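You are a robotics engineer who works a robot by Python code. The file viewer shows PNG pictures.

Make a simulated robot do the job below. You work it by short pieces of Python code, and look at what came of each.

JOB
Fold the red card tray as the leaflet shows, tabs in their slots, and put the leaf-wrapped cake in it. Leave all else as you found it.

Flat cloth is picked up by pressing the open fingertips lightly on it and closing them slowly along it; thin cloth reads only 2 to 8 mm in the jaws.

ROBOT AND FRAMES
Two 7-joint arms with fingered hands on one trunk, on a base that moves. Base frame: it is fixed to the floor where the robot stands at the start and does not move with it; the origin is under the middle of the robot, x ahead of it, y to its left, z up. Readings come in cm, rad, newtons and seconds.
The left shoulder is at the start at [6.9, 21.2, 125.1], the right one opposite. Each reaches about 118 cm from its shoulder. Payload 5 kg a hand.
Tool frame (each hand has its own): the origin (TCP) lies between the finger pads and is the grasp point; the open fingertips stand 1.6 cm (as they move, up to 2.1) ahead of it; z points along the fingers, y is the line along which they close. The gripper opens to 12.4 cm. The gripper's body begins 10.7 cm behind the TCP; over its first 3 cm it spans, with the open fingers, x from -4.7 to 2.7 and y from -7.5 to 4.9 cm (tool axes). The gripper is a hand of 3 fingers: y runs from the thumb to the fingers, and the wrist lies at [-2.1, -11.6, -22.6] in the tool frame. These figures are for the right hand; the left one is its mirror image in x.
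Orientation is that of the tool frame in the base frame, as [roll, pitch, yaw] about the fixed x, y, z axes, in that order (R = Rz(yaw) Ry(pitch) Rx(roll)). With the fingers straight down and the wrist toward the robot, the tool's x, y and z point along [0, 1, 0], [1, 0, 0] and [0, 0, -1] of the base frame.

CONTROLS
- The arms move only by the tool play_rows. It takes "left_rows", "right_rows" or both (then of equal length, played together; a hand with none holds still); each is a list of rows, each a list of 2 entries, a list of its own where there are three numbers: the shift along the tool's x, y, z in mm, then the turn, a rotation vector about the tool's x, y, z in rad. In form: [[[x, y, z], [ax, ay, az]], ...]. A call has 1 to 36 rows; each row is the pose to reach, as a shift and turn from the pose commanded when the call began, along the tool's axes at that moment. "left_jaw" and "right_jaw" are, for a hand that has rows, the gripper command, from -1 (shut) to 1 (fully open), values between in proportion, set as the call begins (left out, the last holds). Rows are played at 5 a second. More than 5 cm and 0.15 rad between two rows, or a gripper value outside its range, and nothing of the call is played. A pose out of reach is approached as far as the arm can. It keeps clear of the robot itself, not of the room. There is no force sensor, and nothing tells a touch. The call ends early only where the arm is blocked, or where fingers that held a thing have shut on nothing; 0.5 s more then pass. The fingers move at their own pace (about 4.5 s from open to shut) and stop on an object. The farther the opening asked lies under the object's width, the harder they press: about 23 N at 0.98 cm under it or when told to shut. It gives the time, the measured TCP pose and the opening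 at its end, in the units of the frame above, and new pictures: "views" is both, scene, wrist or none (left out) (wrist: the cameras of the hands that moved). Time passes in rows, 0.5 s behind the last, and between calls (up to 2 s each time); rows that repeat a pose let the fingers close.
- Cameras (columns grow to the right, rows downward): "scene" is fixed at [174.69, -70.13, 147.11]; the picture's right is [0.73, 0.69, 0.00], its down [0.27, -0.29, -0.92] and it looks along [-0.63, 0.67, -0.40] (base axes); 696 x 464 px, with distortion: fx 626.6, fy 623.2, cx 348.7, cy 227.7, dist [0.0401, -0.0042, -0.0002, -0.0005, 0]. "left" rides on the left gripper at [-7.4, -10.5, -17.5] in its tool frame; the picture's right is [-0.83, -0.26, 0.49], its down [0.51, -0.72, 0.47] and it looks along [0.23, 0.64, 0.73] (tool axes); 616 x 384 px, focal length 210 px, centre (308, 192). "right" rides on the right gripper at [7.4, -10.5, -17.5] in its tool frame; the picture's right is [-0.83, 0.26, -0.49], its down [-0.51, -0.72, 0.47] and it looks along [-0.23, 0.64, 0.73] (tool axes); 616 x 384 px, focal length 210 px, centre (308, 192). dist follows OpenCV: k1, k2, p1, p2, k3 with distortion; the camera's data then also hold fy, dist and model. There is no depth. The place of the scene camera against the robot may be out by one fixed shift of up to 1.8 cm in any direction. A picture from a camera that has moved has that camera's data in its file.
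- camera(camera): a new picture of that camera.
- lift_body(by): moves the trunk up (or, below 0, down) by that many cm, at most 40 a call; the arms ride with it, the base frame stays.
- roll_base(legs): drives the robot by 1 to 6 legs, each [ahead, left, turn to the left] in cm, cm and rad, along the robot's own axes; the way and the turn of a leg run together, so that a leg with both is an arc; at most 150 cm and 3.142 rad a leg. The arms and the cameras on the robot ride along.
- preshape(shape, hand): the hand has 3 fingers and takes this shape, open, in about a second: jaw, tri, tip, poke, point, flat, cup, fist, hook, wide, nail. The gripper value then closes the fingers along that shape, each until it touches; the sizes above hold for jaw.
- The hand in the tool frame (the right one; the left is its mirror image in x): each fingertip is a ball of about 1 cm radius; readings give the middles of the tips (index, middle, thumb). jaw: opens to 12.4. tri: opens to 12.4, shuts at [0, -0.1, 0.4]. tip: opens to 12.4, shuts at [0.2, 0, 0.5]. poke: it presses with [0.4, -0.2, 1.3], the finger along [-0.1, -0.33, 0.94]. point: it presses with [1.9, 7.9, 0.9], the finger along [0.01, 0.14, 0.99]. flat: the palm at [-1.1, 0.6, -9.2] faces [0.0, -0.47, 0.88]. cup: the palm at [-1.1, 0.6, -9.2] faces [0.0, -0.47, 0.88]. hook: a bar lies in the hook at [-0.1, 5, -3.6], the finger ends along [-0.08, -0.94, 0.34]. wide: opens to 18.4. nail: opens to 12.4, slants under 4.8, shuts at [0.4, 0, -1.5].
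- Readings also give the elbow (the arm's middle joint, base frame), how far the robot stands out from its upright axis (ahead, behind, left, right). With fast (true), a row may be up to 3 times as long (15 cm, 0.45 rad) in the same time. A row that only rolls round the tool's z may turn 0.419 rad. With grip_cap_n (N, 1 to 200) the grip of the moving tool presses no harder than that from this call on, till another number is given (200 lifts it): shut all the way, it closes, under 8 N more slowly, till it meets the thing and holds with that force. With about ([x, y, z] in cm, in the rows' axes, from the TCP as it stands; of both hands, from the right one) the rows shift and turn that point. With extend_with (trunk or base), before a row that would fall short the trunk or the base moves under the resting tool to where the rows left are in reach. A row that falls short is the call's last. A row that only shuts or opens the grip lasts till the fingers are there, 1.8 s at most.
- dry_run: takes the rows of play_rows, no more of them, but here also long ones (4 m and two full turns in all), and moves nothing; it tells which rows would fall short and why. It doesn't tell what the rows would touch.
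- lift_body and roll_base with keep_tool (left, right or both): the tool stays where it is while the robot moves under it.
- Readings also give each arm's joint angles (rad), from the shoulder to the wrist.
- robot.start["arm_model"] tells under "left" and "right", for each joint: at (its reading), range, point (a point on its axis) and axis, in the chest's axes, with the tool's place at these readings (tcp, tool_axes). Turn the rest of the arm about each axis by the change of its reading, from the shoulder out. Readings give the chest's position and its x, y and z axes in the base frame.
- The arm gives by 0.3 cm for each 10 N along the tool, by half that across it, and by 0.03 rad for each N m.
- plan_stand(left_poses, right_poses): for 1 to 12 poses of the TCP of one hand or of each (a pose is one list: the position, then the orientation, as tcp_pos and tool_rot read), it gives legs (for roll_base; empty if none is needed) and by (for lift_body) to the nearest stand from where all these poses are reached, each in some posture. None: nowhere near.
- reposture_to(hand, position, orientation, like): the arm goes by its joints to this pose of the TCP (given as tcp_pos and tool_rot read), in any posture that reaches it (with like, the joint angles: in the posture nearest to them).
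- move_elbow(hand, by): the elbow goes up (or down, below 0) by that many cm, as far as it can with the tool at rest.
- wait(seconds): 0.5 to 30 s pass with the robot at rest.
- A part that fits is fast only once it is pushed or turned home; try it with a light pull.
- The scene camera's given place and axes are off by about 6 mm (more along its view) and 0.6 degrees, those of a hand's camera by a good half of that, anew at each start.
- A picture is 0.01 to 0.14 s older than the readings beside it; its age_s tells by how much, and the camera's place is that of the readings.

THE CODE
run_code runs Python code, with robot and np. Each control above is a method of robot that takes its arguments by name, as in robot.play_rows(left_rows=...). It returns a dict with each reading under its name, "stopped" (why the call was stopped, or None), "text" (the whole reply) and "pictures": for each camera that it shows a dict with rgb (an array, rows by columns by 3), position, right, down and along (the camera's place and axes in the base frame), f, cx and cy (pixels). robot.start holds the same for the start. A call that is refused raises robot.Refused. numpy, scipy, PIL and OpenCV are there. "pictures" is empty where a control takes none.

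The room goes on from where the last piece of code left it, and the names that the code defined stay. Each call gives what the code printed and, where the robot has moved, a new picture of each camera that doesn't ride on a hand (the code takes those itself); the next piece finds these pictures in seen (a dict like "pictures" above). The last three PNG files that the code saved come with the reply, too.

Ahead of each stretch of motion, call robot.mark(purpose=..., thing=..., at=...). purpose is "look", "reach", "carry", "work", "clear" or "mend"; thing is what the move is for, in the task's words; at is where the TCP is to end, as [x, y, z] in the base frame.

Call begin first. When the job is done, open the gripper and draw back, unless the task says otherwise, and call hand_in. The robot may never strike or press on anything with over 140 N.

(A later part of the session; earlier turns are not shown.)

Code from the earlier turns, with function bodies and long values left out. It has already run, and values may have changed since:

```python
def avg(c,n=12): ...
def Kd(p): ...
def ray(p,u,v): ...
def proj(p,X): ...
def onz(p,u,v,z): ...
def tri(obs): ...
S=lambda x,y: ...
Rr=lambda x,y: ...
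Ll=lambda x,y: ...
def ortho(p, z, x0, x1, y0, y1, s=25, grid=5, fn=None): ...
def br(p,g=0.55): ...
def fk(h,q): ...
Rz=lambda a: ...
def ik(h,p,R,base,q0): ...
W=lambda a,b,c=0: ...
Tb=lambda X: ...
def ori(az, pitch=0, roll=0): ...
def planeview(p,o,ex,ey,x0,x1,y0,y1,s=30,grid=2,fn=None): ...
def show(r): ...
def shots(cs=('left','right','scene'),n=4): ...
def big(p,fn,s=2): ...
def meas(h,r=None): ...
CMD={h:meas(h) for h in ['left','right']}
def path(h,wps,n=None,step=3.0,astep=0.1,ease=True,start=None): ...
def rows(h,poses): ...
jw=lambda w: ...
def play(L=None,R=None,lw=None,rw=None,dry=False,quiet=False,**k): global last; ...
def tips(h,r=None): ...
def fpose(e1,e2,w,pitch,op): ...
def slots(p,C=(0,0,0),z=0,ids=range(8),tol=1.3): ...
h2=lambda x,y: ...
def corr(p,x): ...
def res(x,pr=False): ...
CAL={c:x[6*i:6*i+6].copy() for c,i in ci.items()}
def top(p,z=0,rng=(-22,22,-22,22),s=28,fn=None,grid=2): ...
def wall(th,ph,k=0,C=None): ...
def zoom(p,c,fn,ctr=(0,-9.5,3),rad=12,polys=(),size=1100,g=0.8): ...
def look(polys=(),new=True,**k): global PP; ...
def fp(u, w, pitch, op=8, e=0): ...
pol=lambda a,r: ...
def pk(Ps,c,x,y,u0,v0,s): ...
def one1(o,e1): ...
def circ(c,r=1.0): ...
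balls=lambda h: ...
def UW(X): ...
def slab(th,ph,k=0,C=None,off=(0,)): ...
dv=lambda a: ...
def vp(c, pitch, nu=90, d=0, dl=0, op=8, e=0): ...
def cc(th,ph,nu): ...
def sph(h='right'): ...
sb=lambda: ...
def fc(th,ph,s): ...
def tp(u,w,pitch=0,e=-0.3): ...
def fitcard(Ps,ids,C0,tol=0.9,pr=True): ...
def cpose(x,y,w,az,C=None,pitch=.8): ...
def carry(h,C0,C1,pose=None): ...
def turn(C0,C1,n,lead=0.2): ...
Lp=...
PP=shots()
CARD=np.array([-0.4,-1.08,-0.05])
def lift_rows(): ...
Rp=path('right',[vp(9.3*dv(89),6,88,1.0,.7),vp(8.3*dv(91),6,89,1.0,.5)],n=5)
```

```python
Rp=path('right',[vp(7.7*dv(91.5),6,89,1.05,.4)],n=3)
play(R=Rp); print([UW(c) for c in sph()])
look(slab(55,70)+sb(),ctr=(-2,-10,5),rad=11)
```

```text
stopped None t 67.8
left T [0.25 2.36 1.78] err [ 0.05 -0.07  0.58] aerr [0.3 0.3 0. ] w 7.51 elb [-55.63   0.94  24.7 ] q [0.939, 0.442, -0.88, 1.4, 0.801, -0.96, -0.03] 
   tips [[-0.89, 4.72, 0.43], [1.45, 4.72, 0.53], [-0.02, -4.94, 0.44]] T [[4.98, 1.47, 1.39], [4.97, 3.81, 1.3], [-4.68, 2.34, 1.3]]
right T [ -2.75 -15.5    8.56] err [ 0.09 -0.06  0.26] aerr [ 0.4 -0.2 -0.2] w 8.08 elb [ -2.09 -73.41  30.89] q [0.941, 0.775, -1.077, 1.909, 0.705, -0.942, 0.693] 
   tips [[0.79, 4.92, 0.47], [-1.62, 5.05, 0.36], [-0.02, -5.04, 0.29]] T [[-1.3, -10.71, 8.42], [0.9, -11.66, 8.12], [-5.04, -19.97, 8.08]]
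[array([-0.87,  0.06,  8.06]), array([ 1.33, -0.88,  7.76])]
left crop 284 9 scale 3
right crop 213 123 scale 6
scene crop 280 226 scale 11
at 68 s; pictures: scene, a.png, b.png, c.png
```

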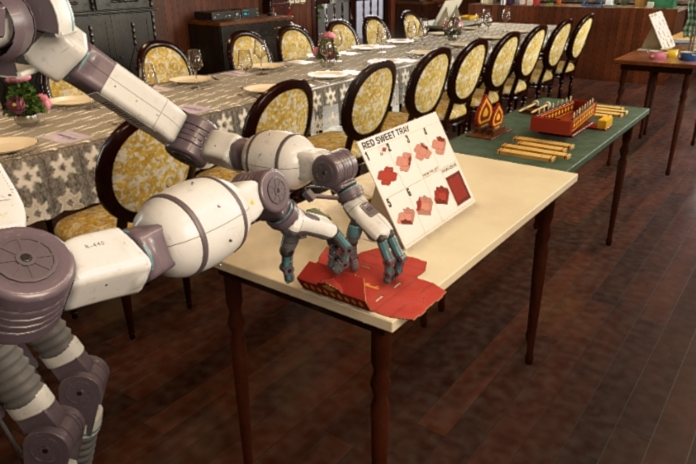

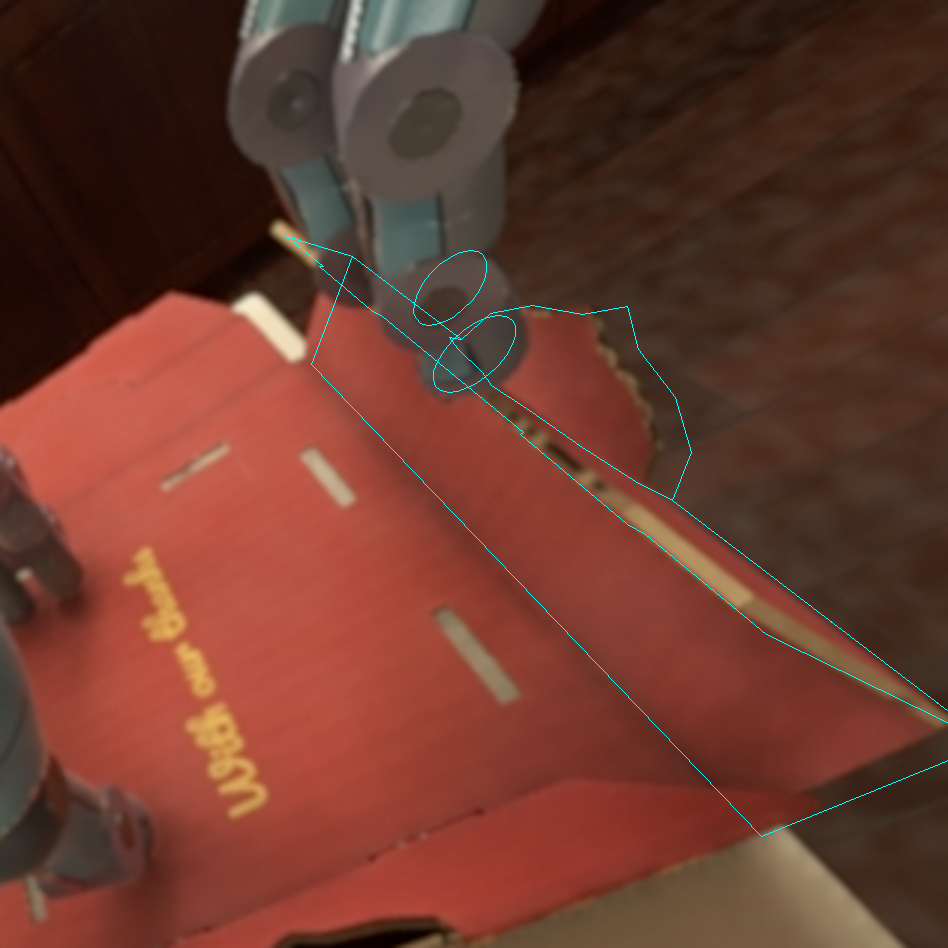

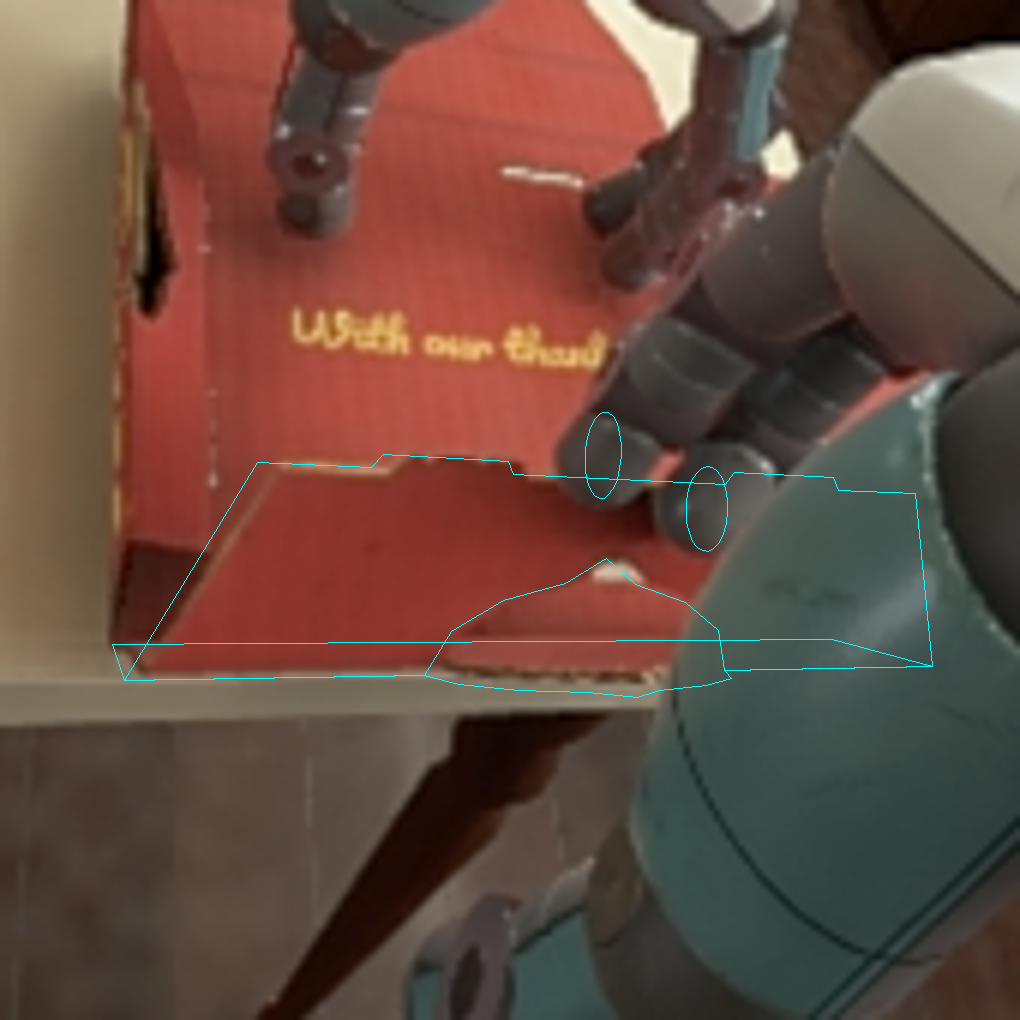

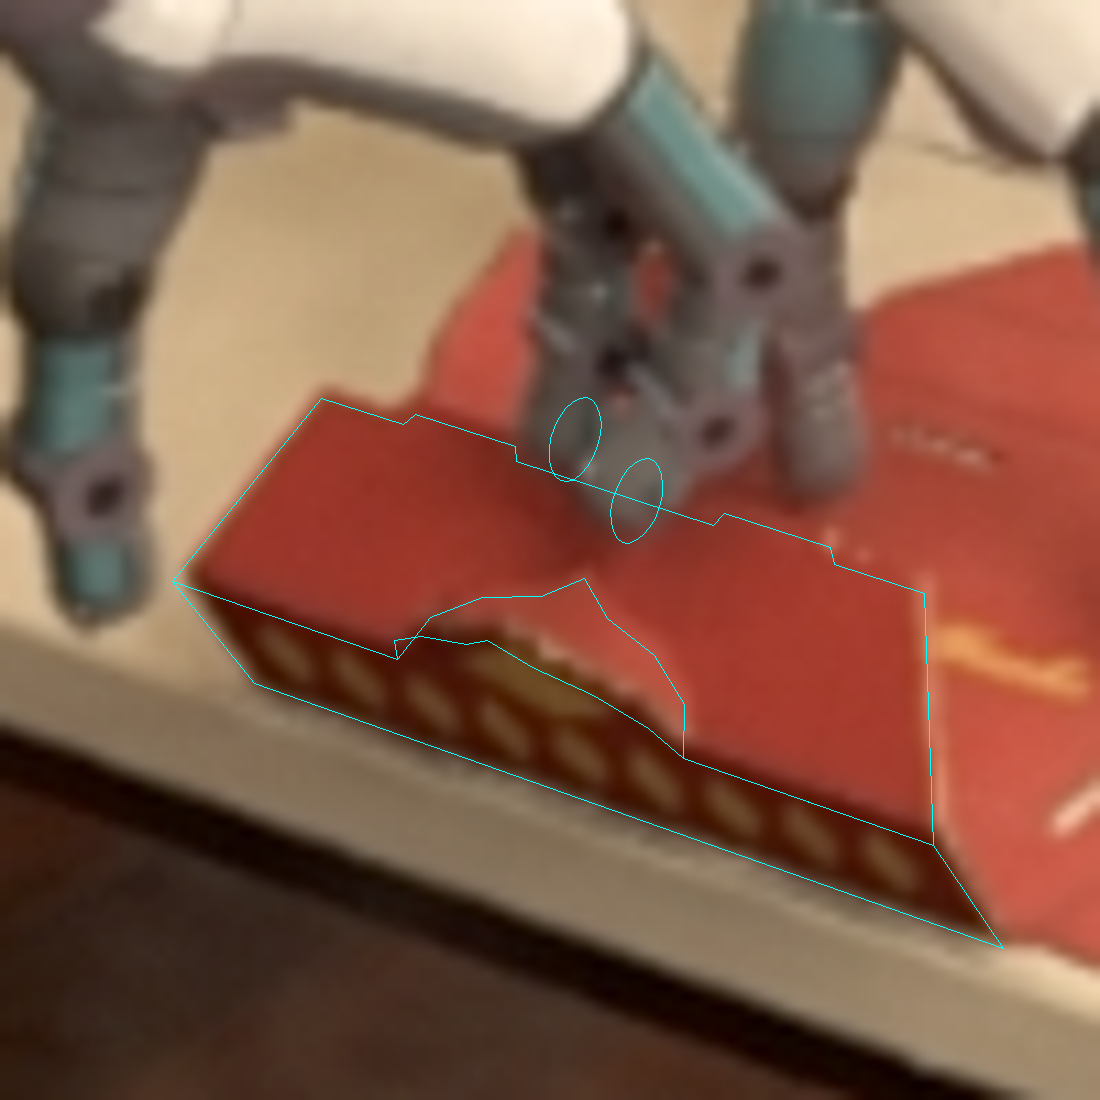

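```python
def sweep_rows(op0=8,n=11,d0=1.05,dl0=.4,th0=56,ph0=70):
    L=[]
    for i in range(1,n+1):
        t=i/n; th=np.interp(t,[0,.25,.5,.75,1],[th0,65,73,79,82]); ph=np.interp(t,[0,.25,.5,.75,1],[ph0,83,100,118,134])
        k=np.clip(1-t/0.7,0,1); kd=np.clip(1-t/0.35,0,1)
        L.append(vp(cc(th,ph,93),6,90,d0*k,dl0*kd,op=max(4.8,op0-2.75*0.2*i)))
    return L
Rp=sweep_rows()
robot.mark(purpose='work',thing='red card tray, second wall',at=Rp[-1][0].tolist())
play(R=Rp,rw=4.8); print([UW(c) for c in sph()],UW(tips('right')[2]))
look(slab(82,134,off=(-.12,))+sb()+wall(0,0)[2:],ctr=(-2,-10,3),rad=11)
```

```text
stopped None t 70.6
left T [0.2  2.5  1.83] err [-0.    0.07  0.63] aerr [ 0.4  0.5 -0.1] w 6.85 elb [-55.53   1.03  25.13] q [0.942, 0.442, -0.881, 1.398, 0.805, -0.963, -0.035] 
   tips [[-0.82, 4.23, 0.43], [1.51, 4.5, 0.48], [0.31, -4.48, 0.25]] T [[4.43, 1.68, 1.42], [4.71, 4.01, 1.39], [-4.28, 2.83, 1.56]]
right T [ -0.52 -11.46   3.41] err [ 0.21 -0.48  0.3 ] aerr [-0.5 -0.2 -0.1] w 4.9 elb [ -0.22 -68.37  32.31] q [1.079, 0.71, -1.267, 1.674, 0.977, -0.693, 0.056] 
   tips [[0.9, 3.41, 0.57], [-1.58, 3.36, 0.44], [-0.3, -3.61, 0.43]] T [[-1.41, -8.01, 3.16], [1.07, -8.07, 3.3], [-0.22, -15.01, 2.64]]
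[array([-1.01,  2.78,  2.81]), array([1.47, 2.71, 2.95])] [ 0.19 -4.43  2.64]
left crop 297 35 scale 3
right crop 196 113 scale 5
scene crop 280 234 scale 11
at 71 s; pictures: scene, a.png, b.png, c.png
```

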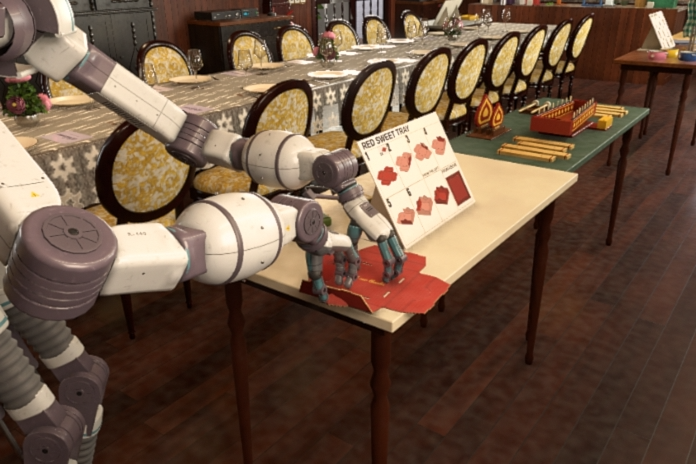

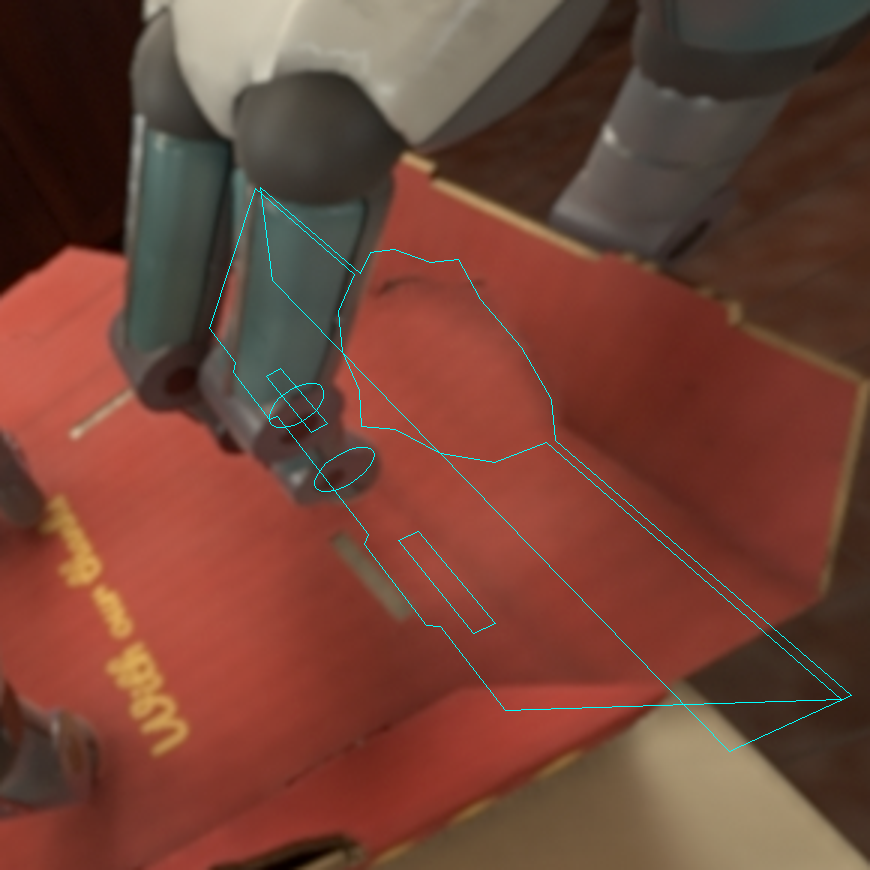

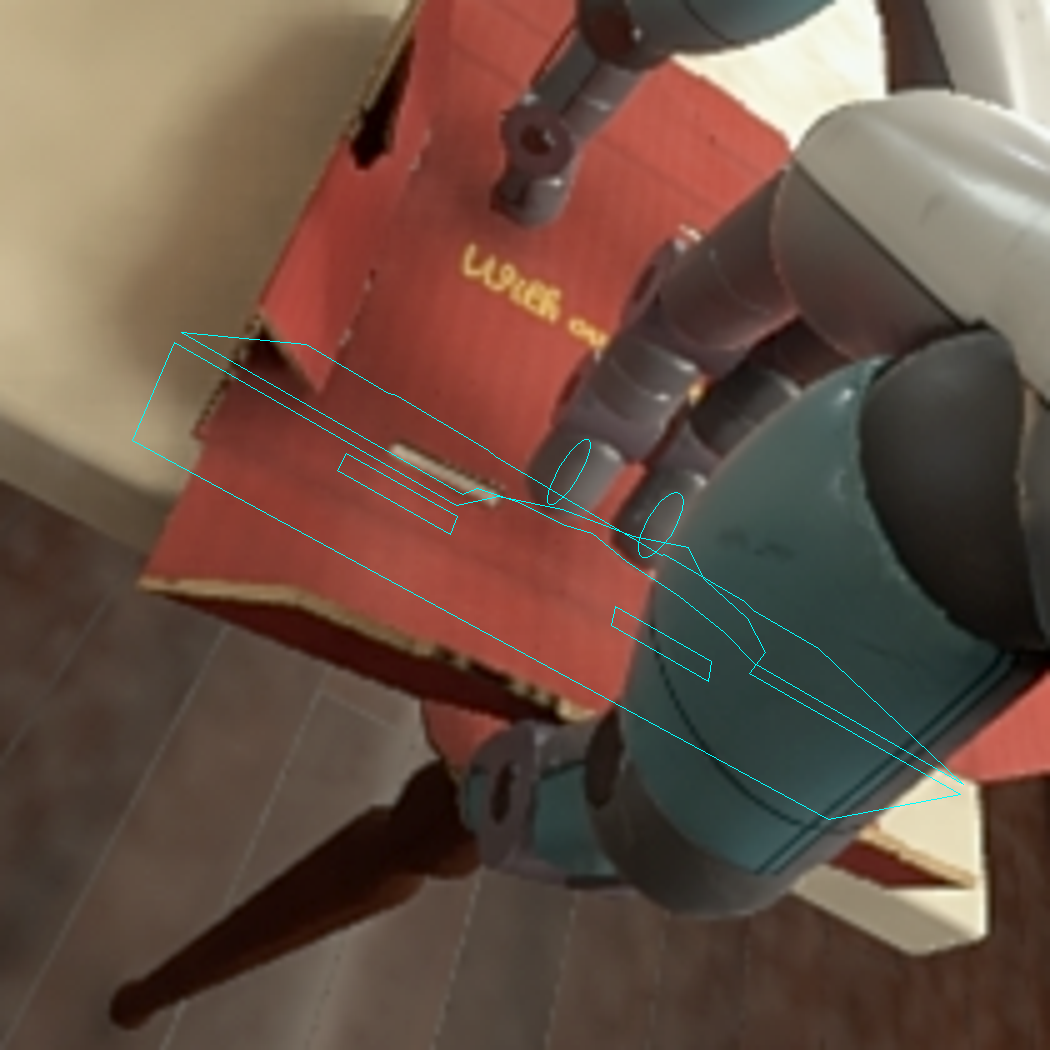

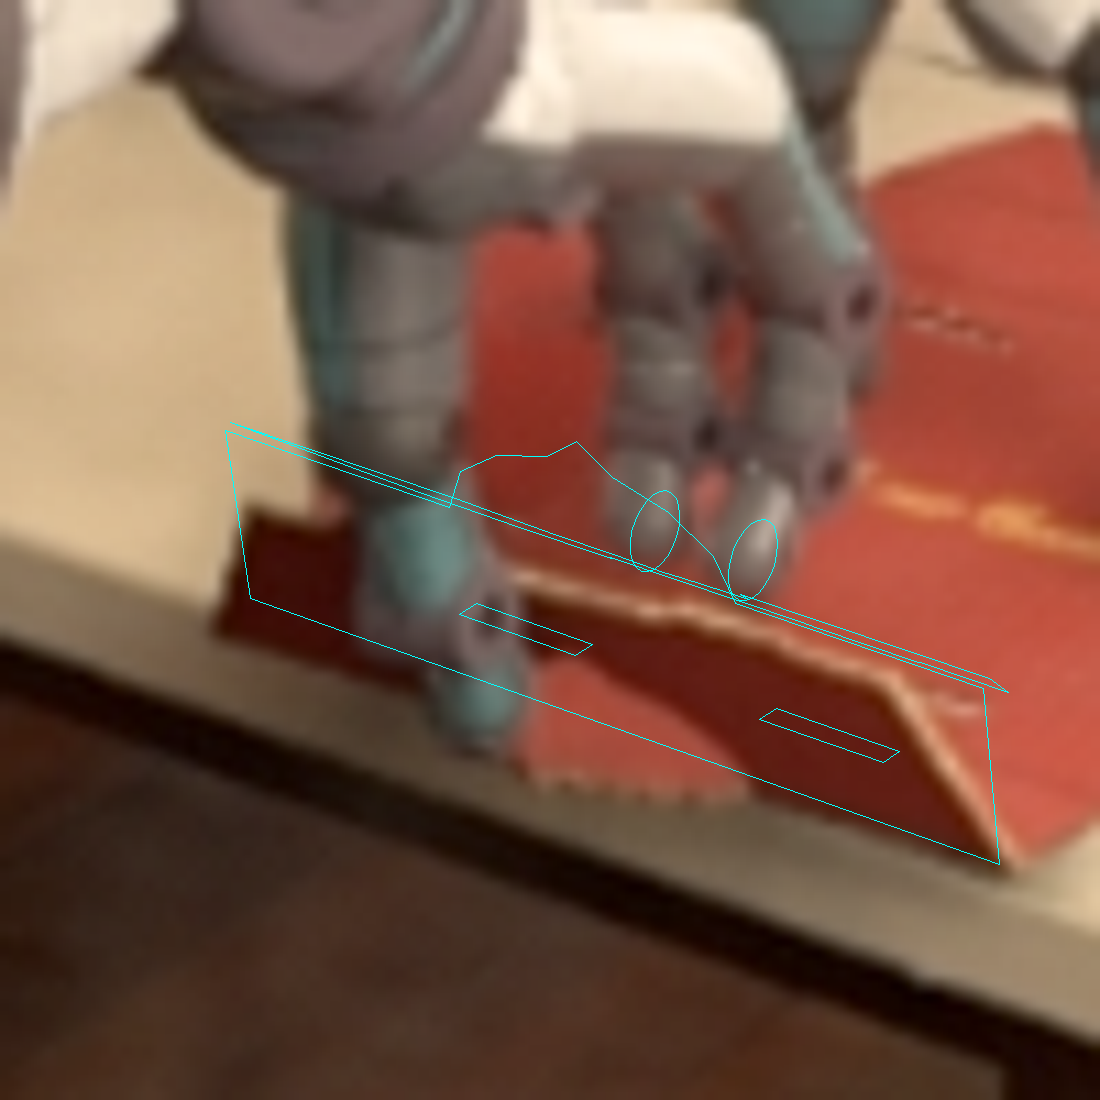

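```python
top(corr(PP['scene'],CAL['scene']),.12,(-24,24,-22,26),s=24,fn='c.png'); top(corr(PP['left'],CAL['left']),0,(-24,24,-22,26),s=24,fn='a.png'); top(corr(PP['right'],CAL['right']),-.2,(-24,24,-22,26),s=24,fn='b.png')
```

```text
at 71 s; pictures: c.png, a.png, b.png
```

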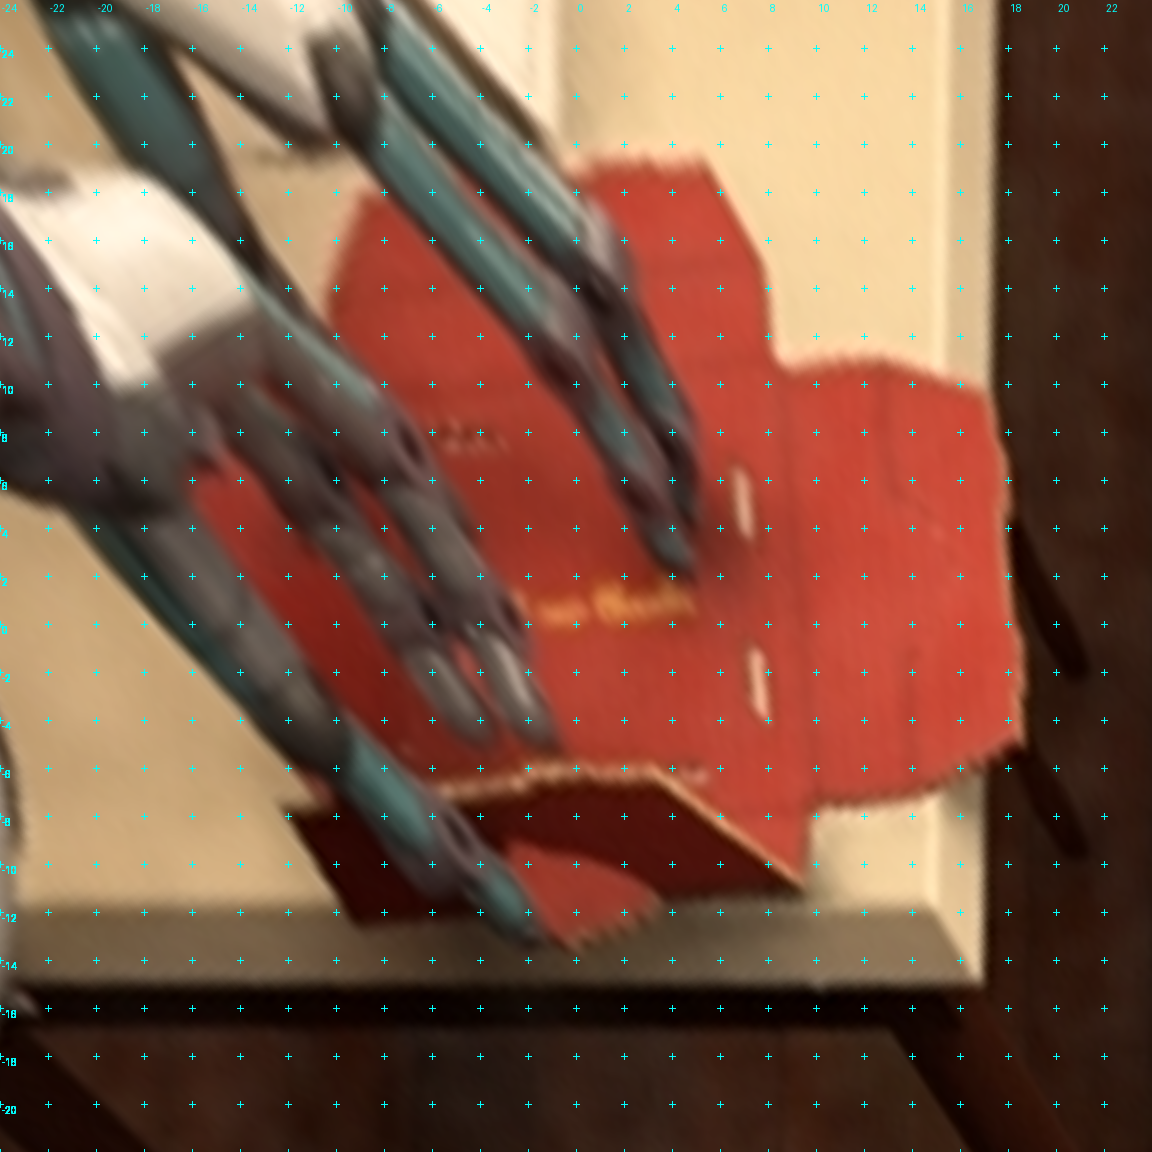

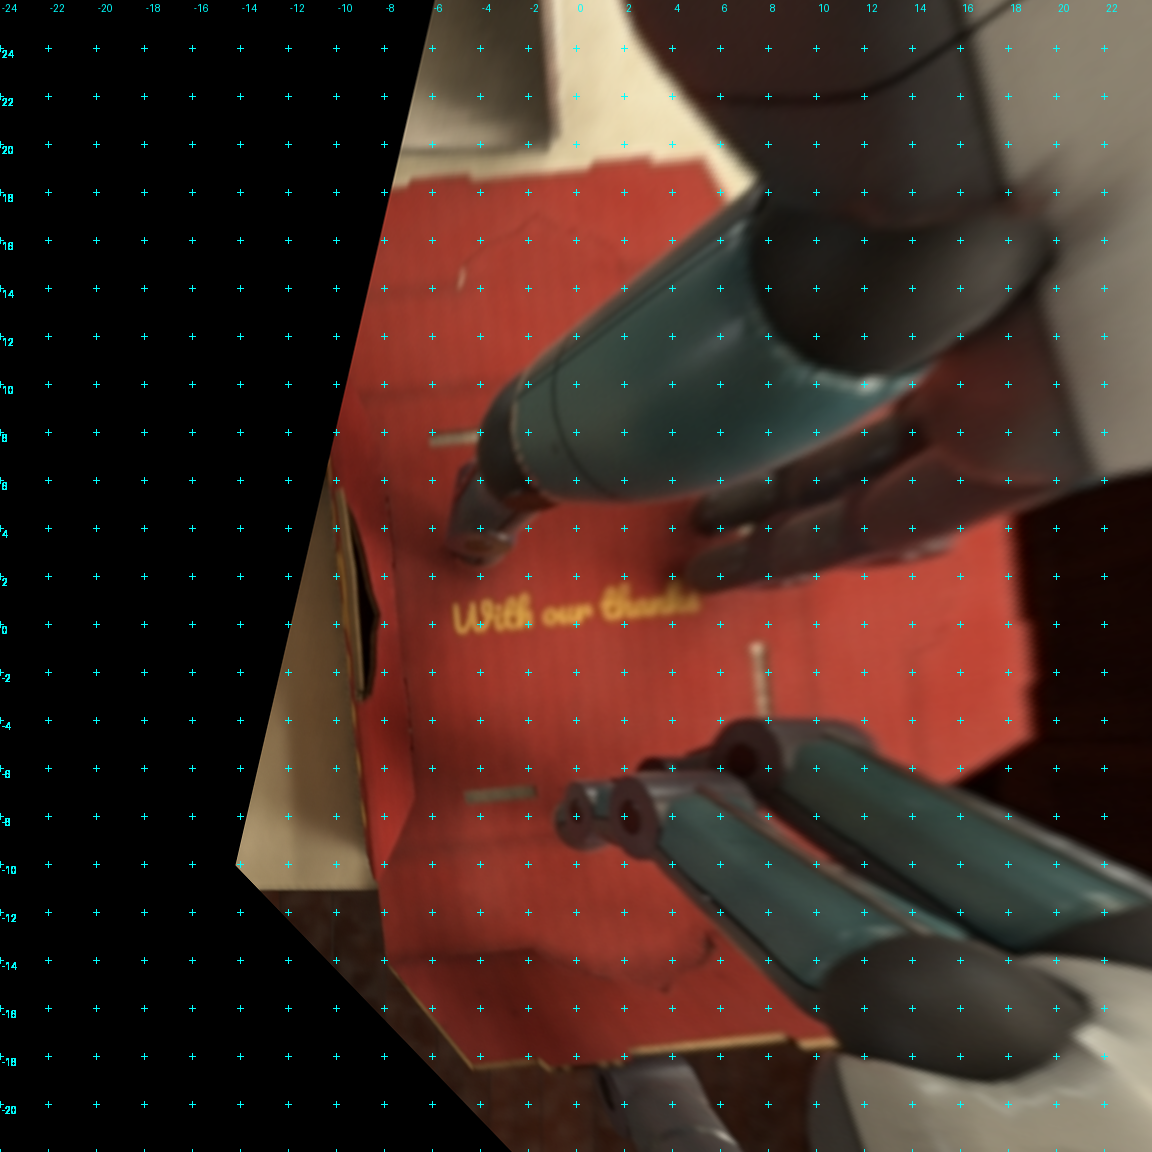

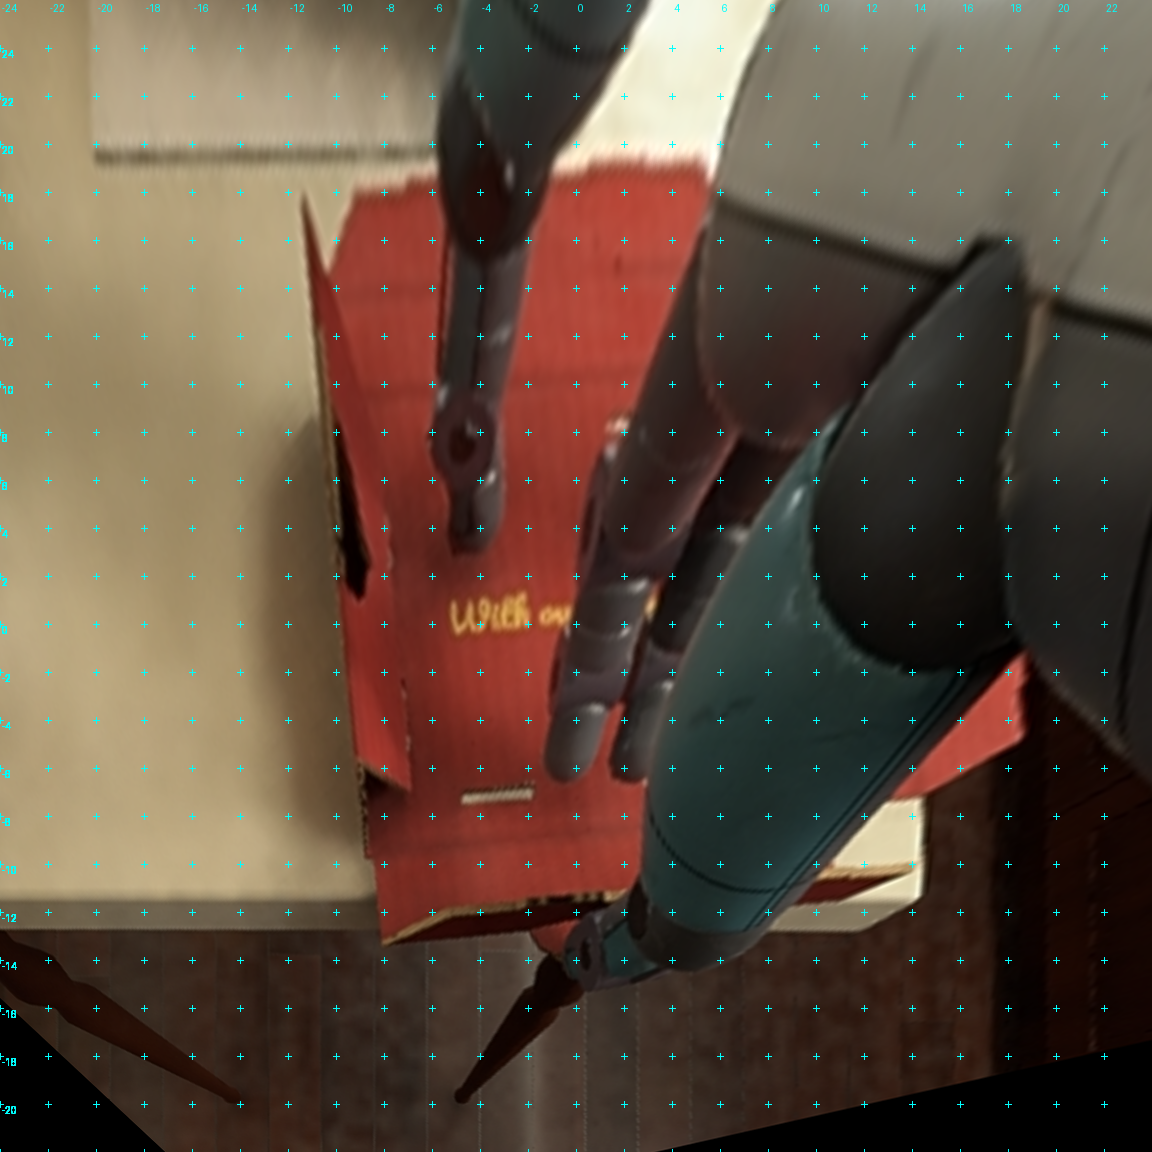

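```python
CARD=fitcard(PP,{'left':[0,2],'right':[0],'scene':[2,3]},np.array([0,0.7,4.8]))
Rp=path('right',[vp(c,pt,op=4.8) for c,pt in [((-0.3,4.3),8),((-1.6,7.4),14),((-3.6,9.2),22)]],step=1.8)
robot.mark(purpose='mend',thing='red card tray, second wall',at=Rp[-1][0].tolist())
play(R=Rp); PP=shots(); CARD=fitcard(PP,{'left':[0,1,2]},CARD)
look(slab(40,38,off=(-.12,))+sb()+wall(0,0)[2:],new=False,ctr=(-1,-11,4),rad=12)
```

```text
card [-0.28  0.7   5.48] [('l', 0, (0.13, 0.02)), ('l', 2, (-0.08, -0.25)), ('r', 0, (0.08, 0.27)), ('s', 2, (-0.01, 0.01)), ('s', 3, (-0.09, -0.03))]
stopped None t 73.4
left T [0.33 2.42 1.91] err [ 0.13 -0.01  0.71] aerr [ 0.3  0.6 -0.2] w 7.65 elb [-55.2    0.82  24.94] q [0.942, 0.44, -0.881, 1.395, 0.806, -0.965, -0.037] 
   tips [[-0.77, 4.71, 0.5], [1.62, 4.68, 0.51], [-0.12, -4.91, 0.38]] T [[5.04, 1.64, 1.42], [5.02, 4.03, 1.43], [-4.58, 2.32, 1.51]]
right T [  0.94 -16.12   8.78] err [-0.06 -0.16  0.05] aerr [-0.  -0.2 -0.1] w 4.72 elb [ -0.04 -77.49  35.87] q [1.035, 0.911, -1.248, 1.78, 1.382, -0.363, -0.374] 
   tips [[0.9, 3.41, 0.57], [-1.58, 3.36, 0.44], [-0.06, -3.55, 0.28]] T [[-0.27, -12.84, 9.52], [2.2, -12.71, 9.64], [1.3, -19.29, 7.19]]
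card [-0.33  0.78  6.15] [('l', 0, (0.07, 0.01)), ('l', 1, (0.01, 0.07)), ('l', 2, (-0.1, -0.1))]
left crop 286 0 scale 3
right crop 191 133 scale 5
scene crop 276 228 scale 10
at 73 s; pictures: scene, a.png, b.png, c.png
```

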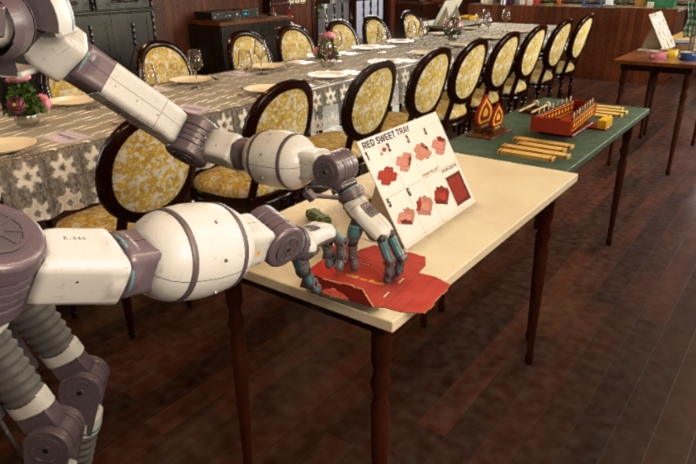

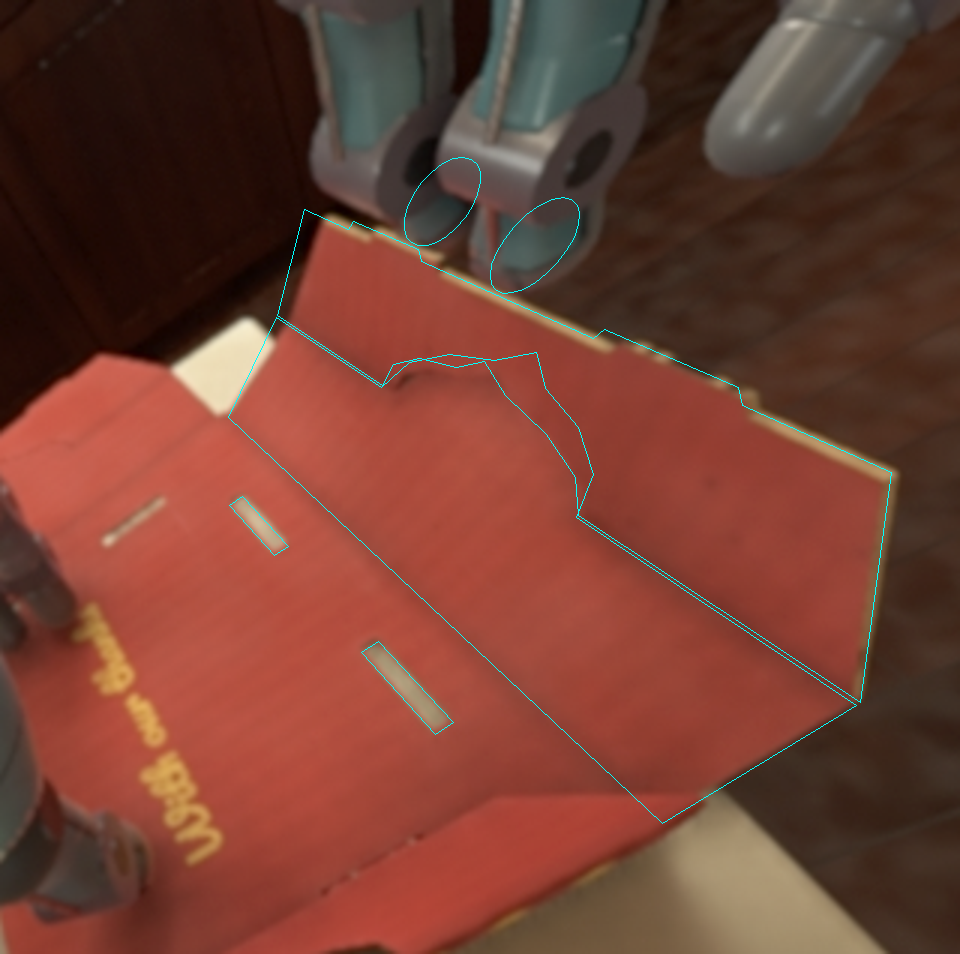

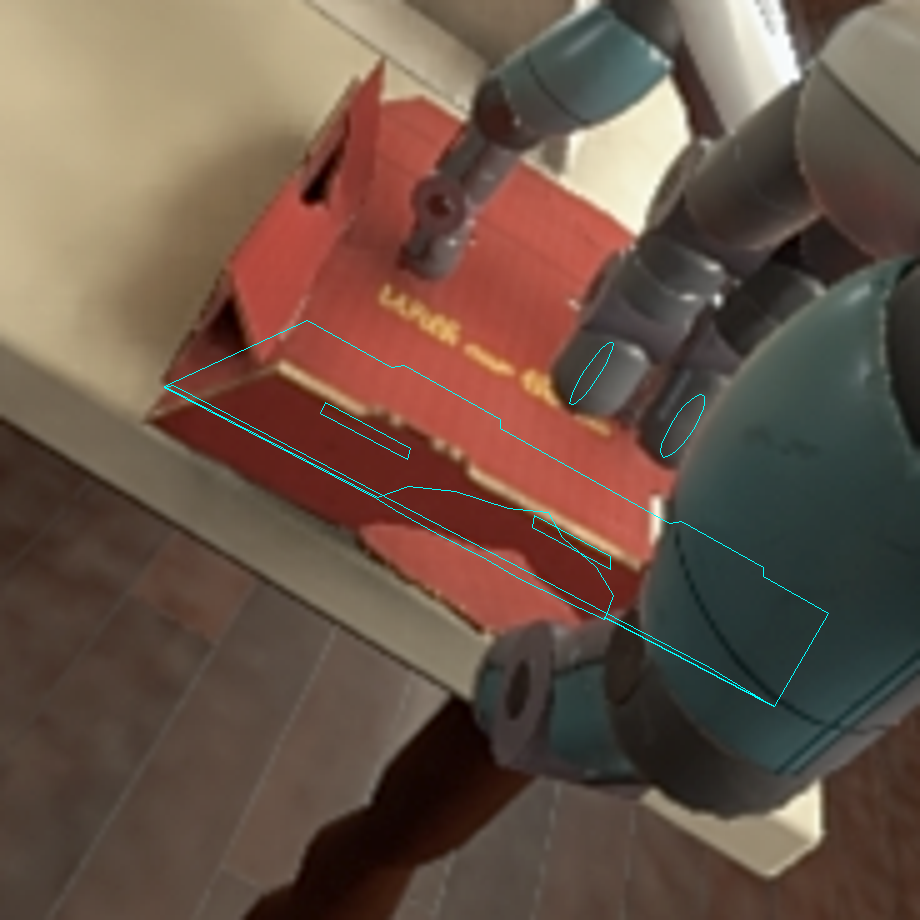

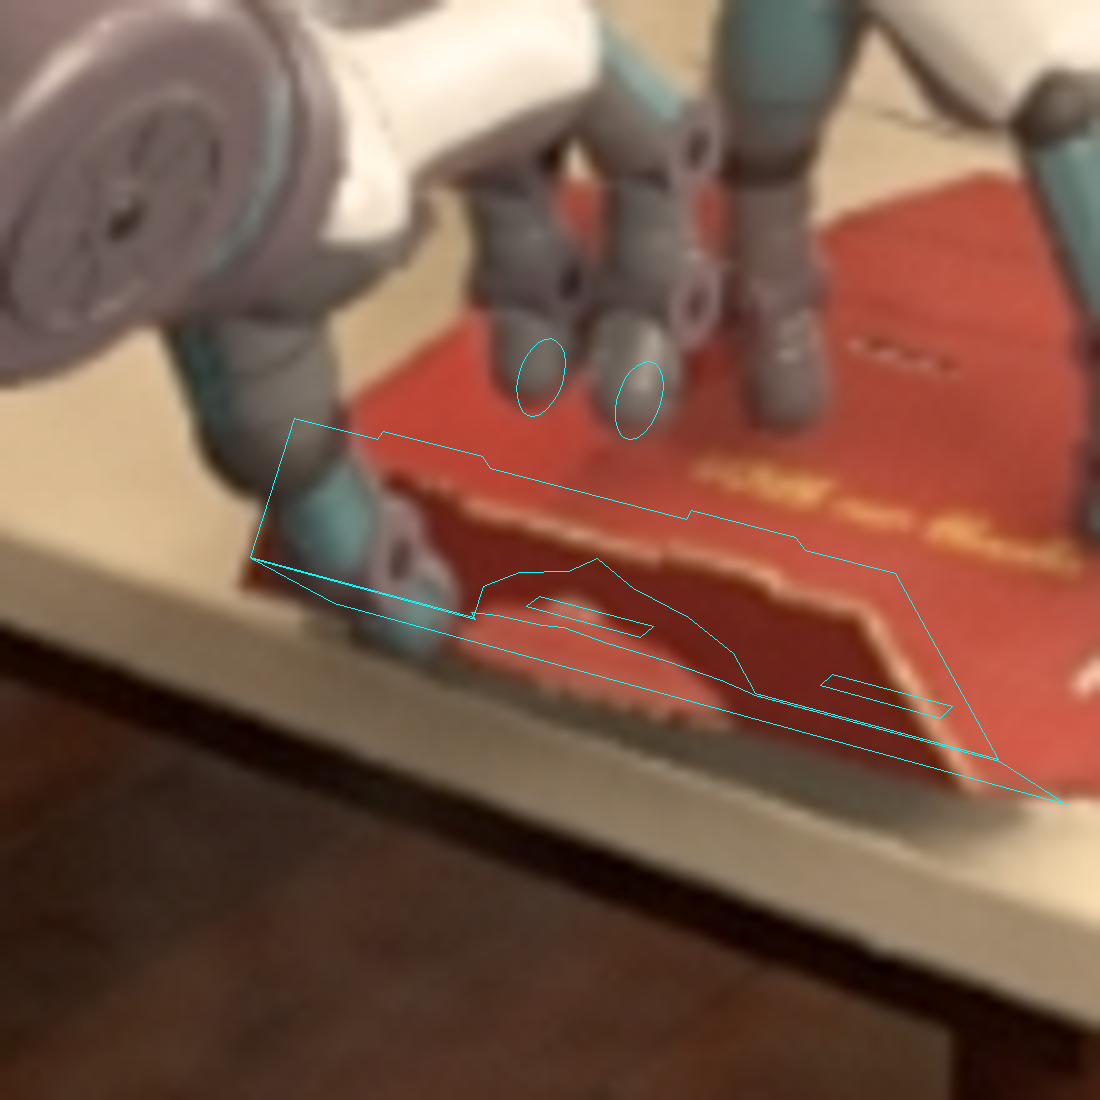

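```python
print([UW(Tb(tri([pk(PP,'left',*a,286,0,3),pk(PP,'right',*b,191,133,5)])[0])) for a,b in [((895,472),(278,371)),((862,705),(150,420))]])
CARD=np.array([-0.3,0.77,5.7])
Rp=path('right',[vp(c,pt,op=4.8) for c,pt in [((-6.0,7.6),32),((-6.7,5.8),39)]],step=1.8)
Rq=path('right',[vp(fc(th,ph,s),pt,op=4.8) for th,ph,s,pt in [(30,45,4.05,40),(50,57,3.8,33),(66,73,3.6,25),(76,92,3.4,18)]],step=1.4,start=Rp[-1])
robot.mark(purpose='mend',thing='red card tray, second wall',at=Rq[-1][0].tolist())
print(len(Rp),len(Rq))
play(R=Rp+Rq); print([UW(c) for c in sph()],UW(tips('right')[2]))
look(slab(76,92,off=(-.12,))+sb()+wall(0,0)[2:],ctr=(-1,-9,3),rad=11)
```

```text
[array([-7.24, -5.02,  6.08]), array([-9.24, -3.72,  1.88])]
4 8
stopped None t 76.3
left T [0.21 2.41 2.01] err [ 0.01 -0.02  0.81] aerr [ 0.3  0.3 -0.2] w 7.33 elb [-55.56   1.2   24.76] q [0.939, 0.442, -0.88, 1.398, 0.805, -0.958, -0.037] 
   tips [[-0.77, 4.71, 0.5], [1.62, 4.68, 0.51], [0.04, -4.91, 0.35]] T [[4.92, 1.63, 1.55], [4.9, 4.02, 1.55], [-4.7, 2.47, 1.62]]
right T [  0.53 -10.31   5.62] err [ 0.06 -0.09  0.15] aerr [-0.  -0.1  0.1] w 4.68 elb [  2.75 -69.7   38.22] q [1.25, 0.785, -1.527, 1.649, 1.309, -0.307, -0.197] 
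   tips [[0.79, 3.38, 0.45], [-1.58, 3.36, 0.44], [-0.06, -3.55, 0.28]] T [[-0.59, -7.05, 6.23], [1.77, -6.84, 6.24], [0.93, -13.58, 4.26]]
[array([-1.07,  2.02,  5.93]), array([1.3 , 2.  , 5.94])] [-0.2  -4.9   4.26]
left crop 285 42 scale 4
right crop 191 132 scale 5
scene crop 288 234 scale 11
at 77 s; pictures: scene, a.png, b.png, c.png
```

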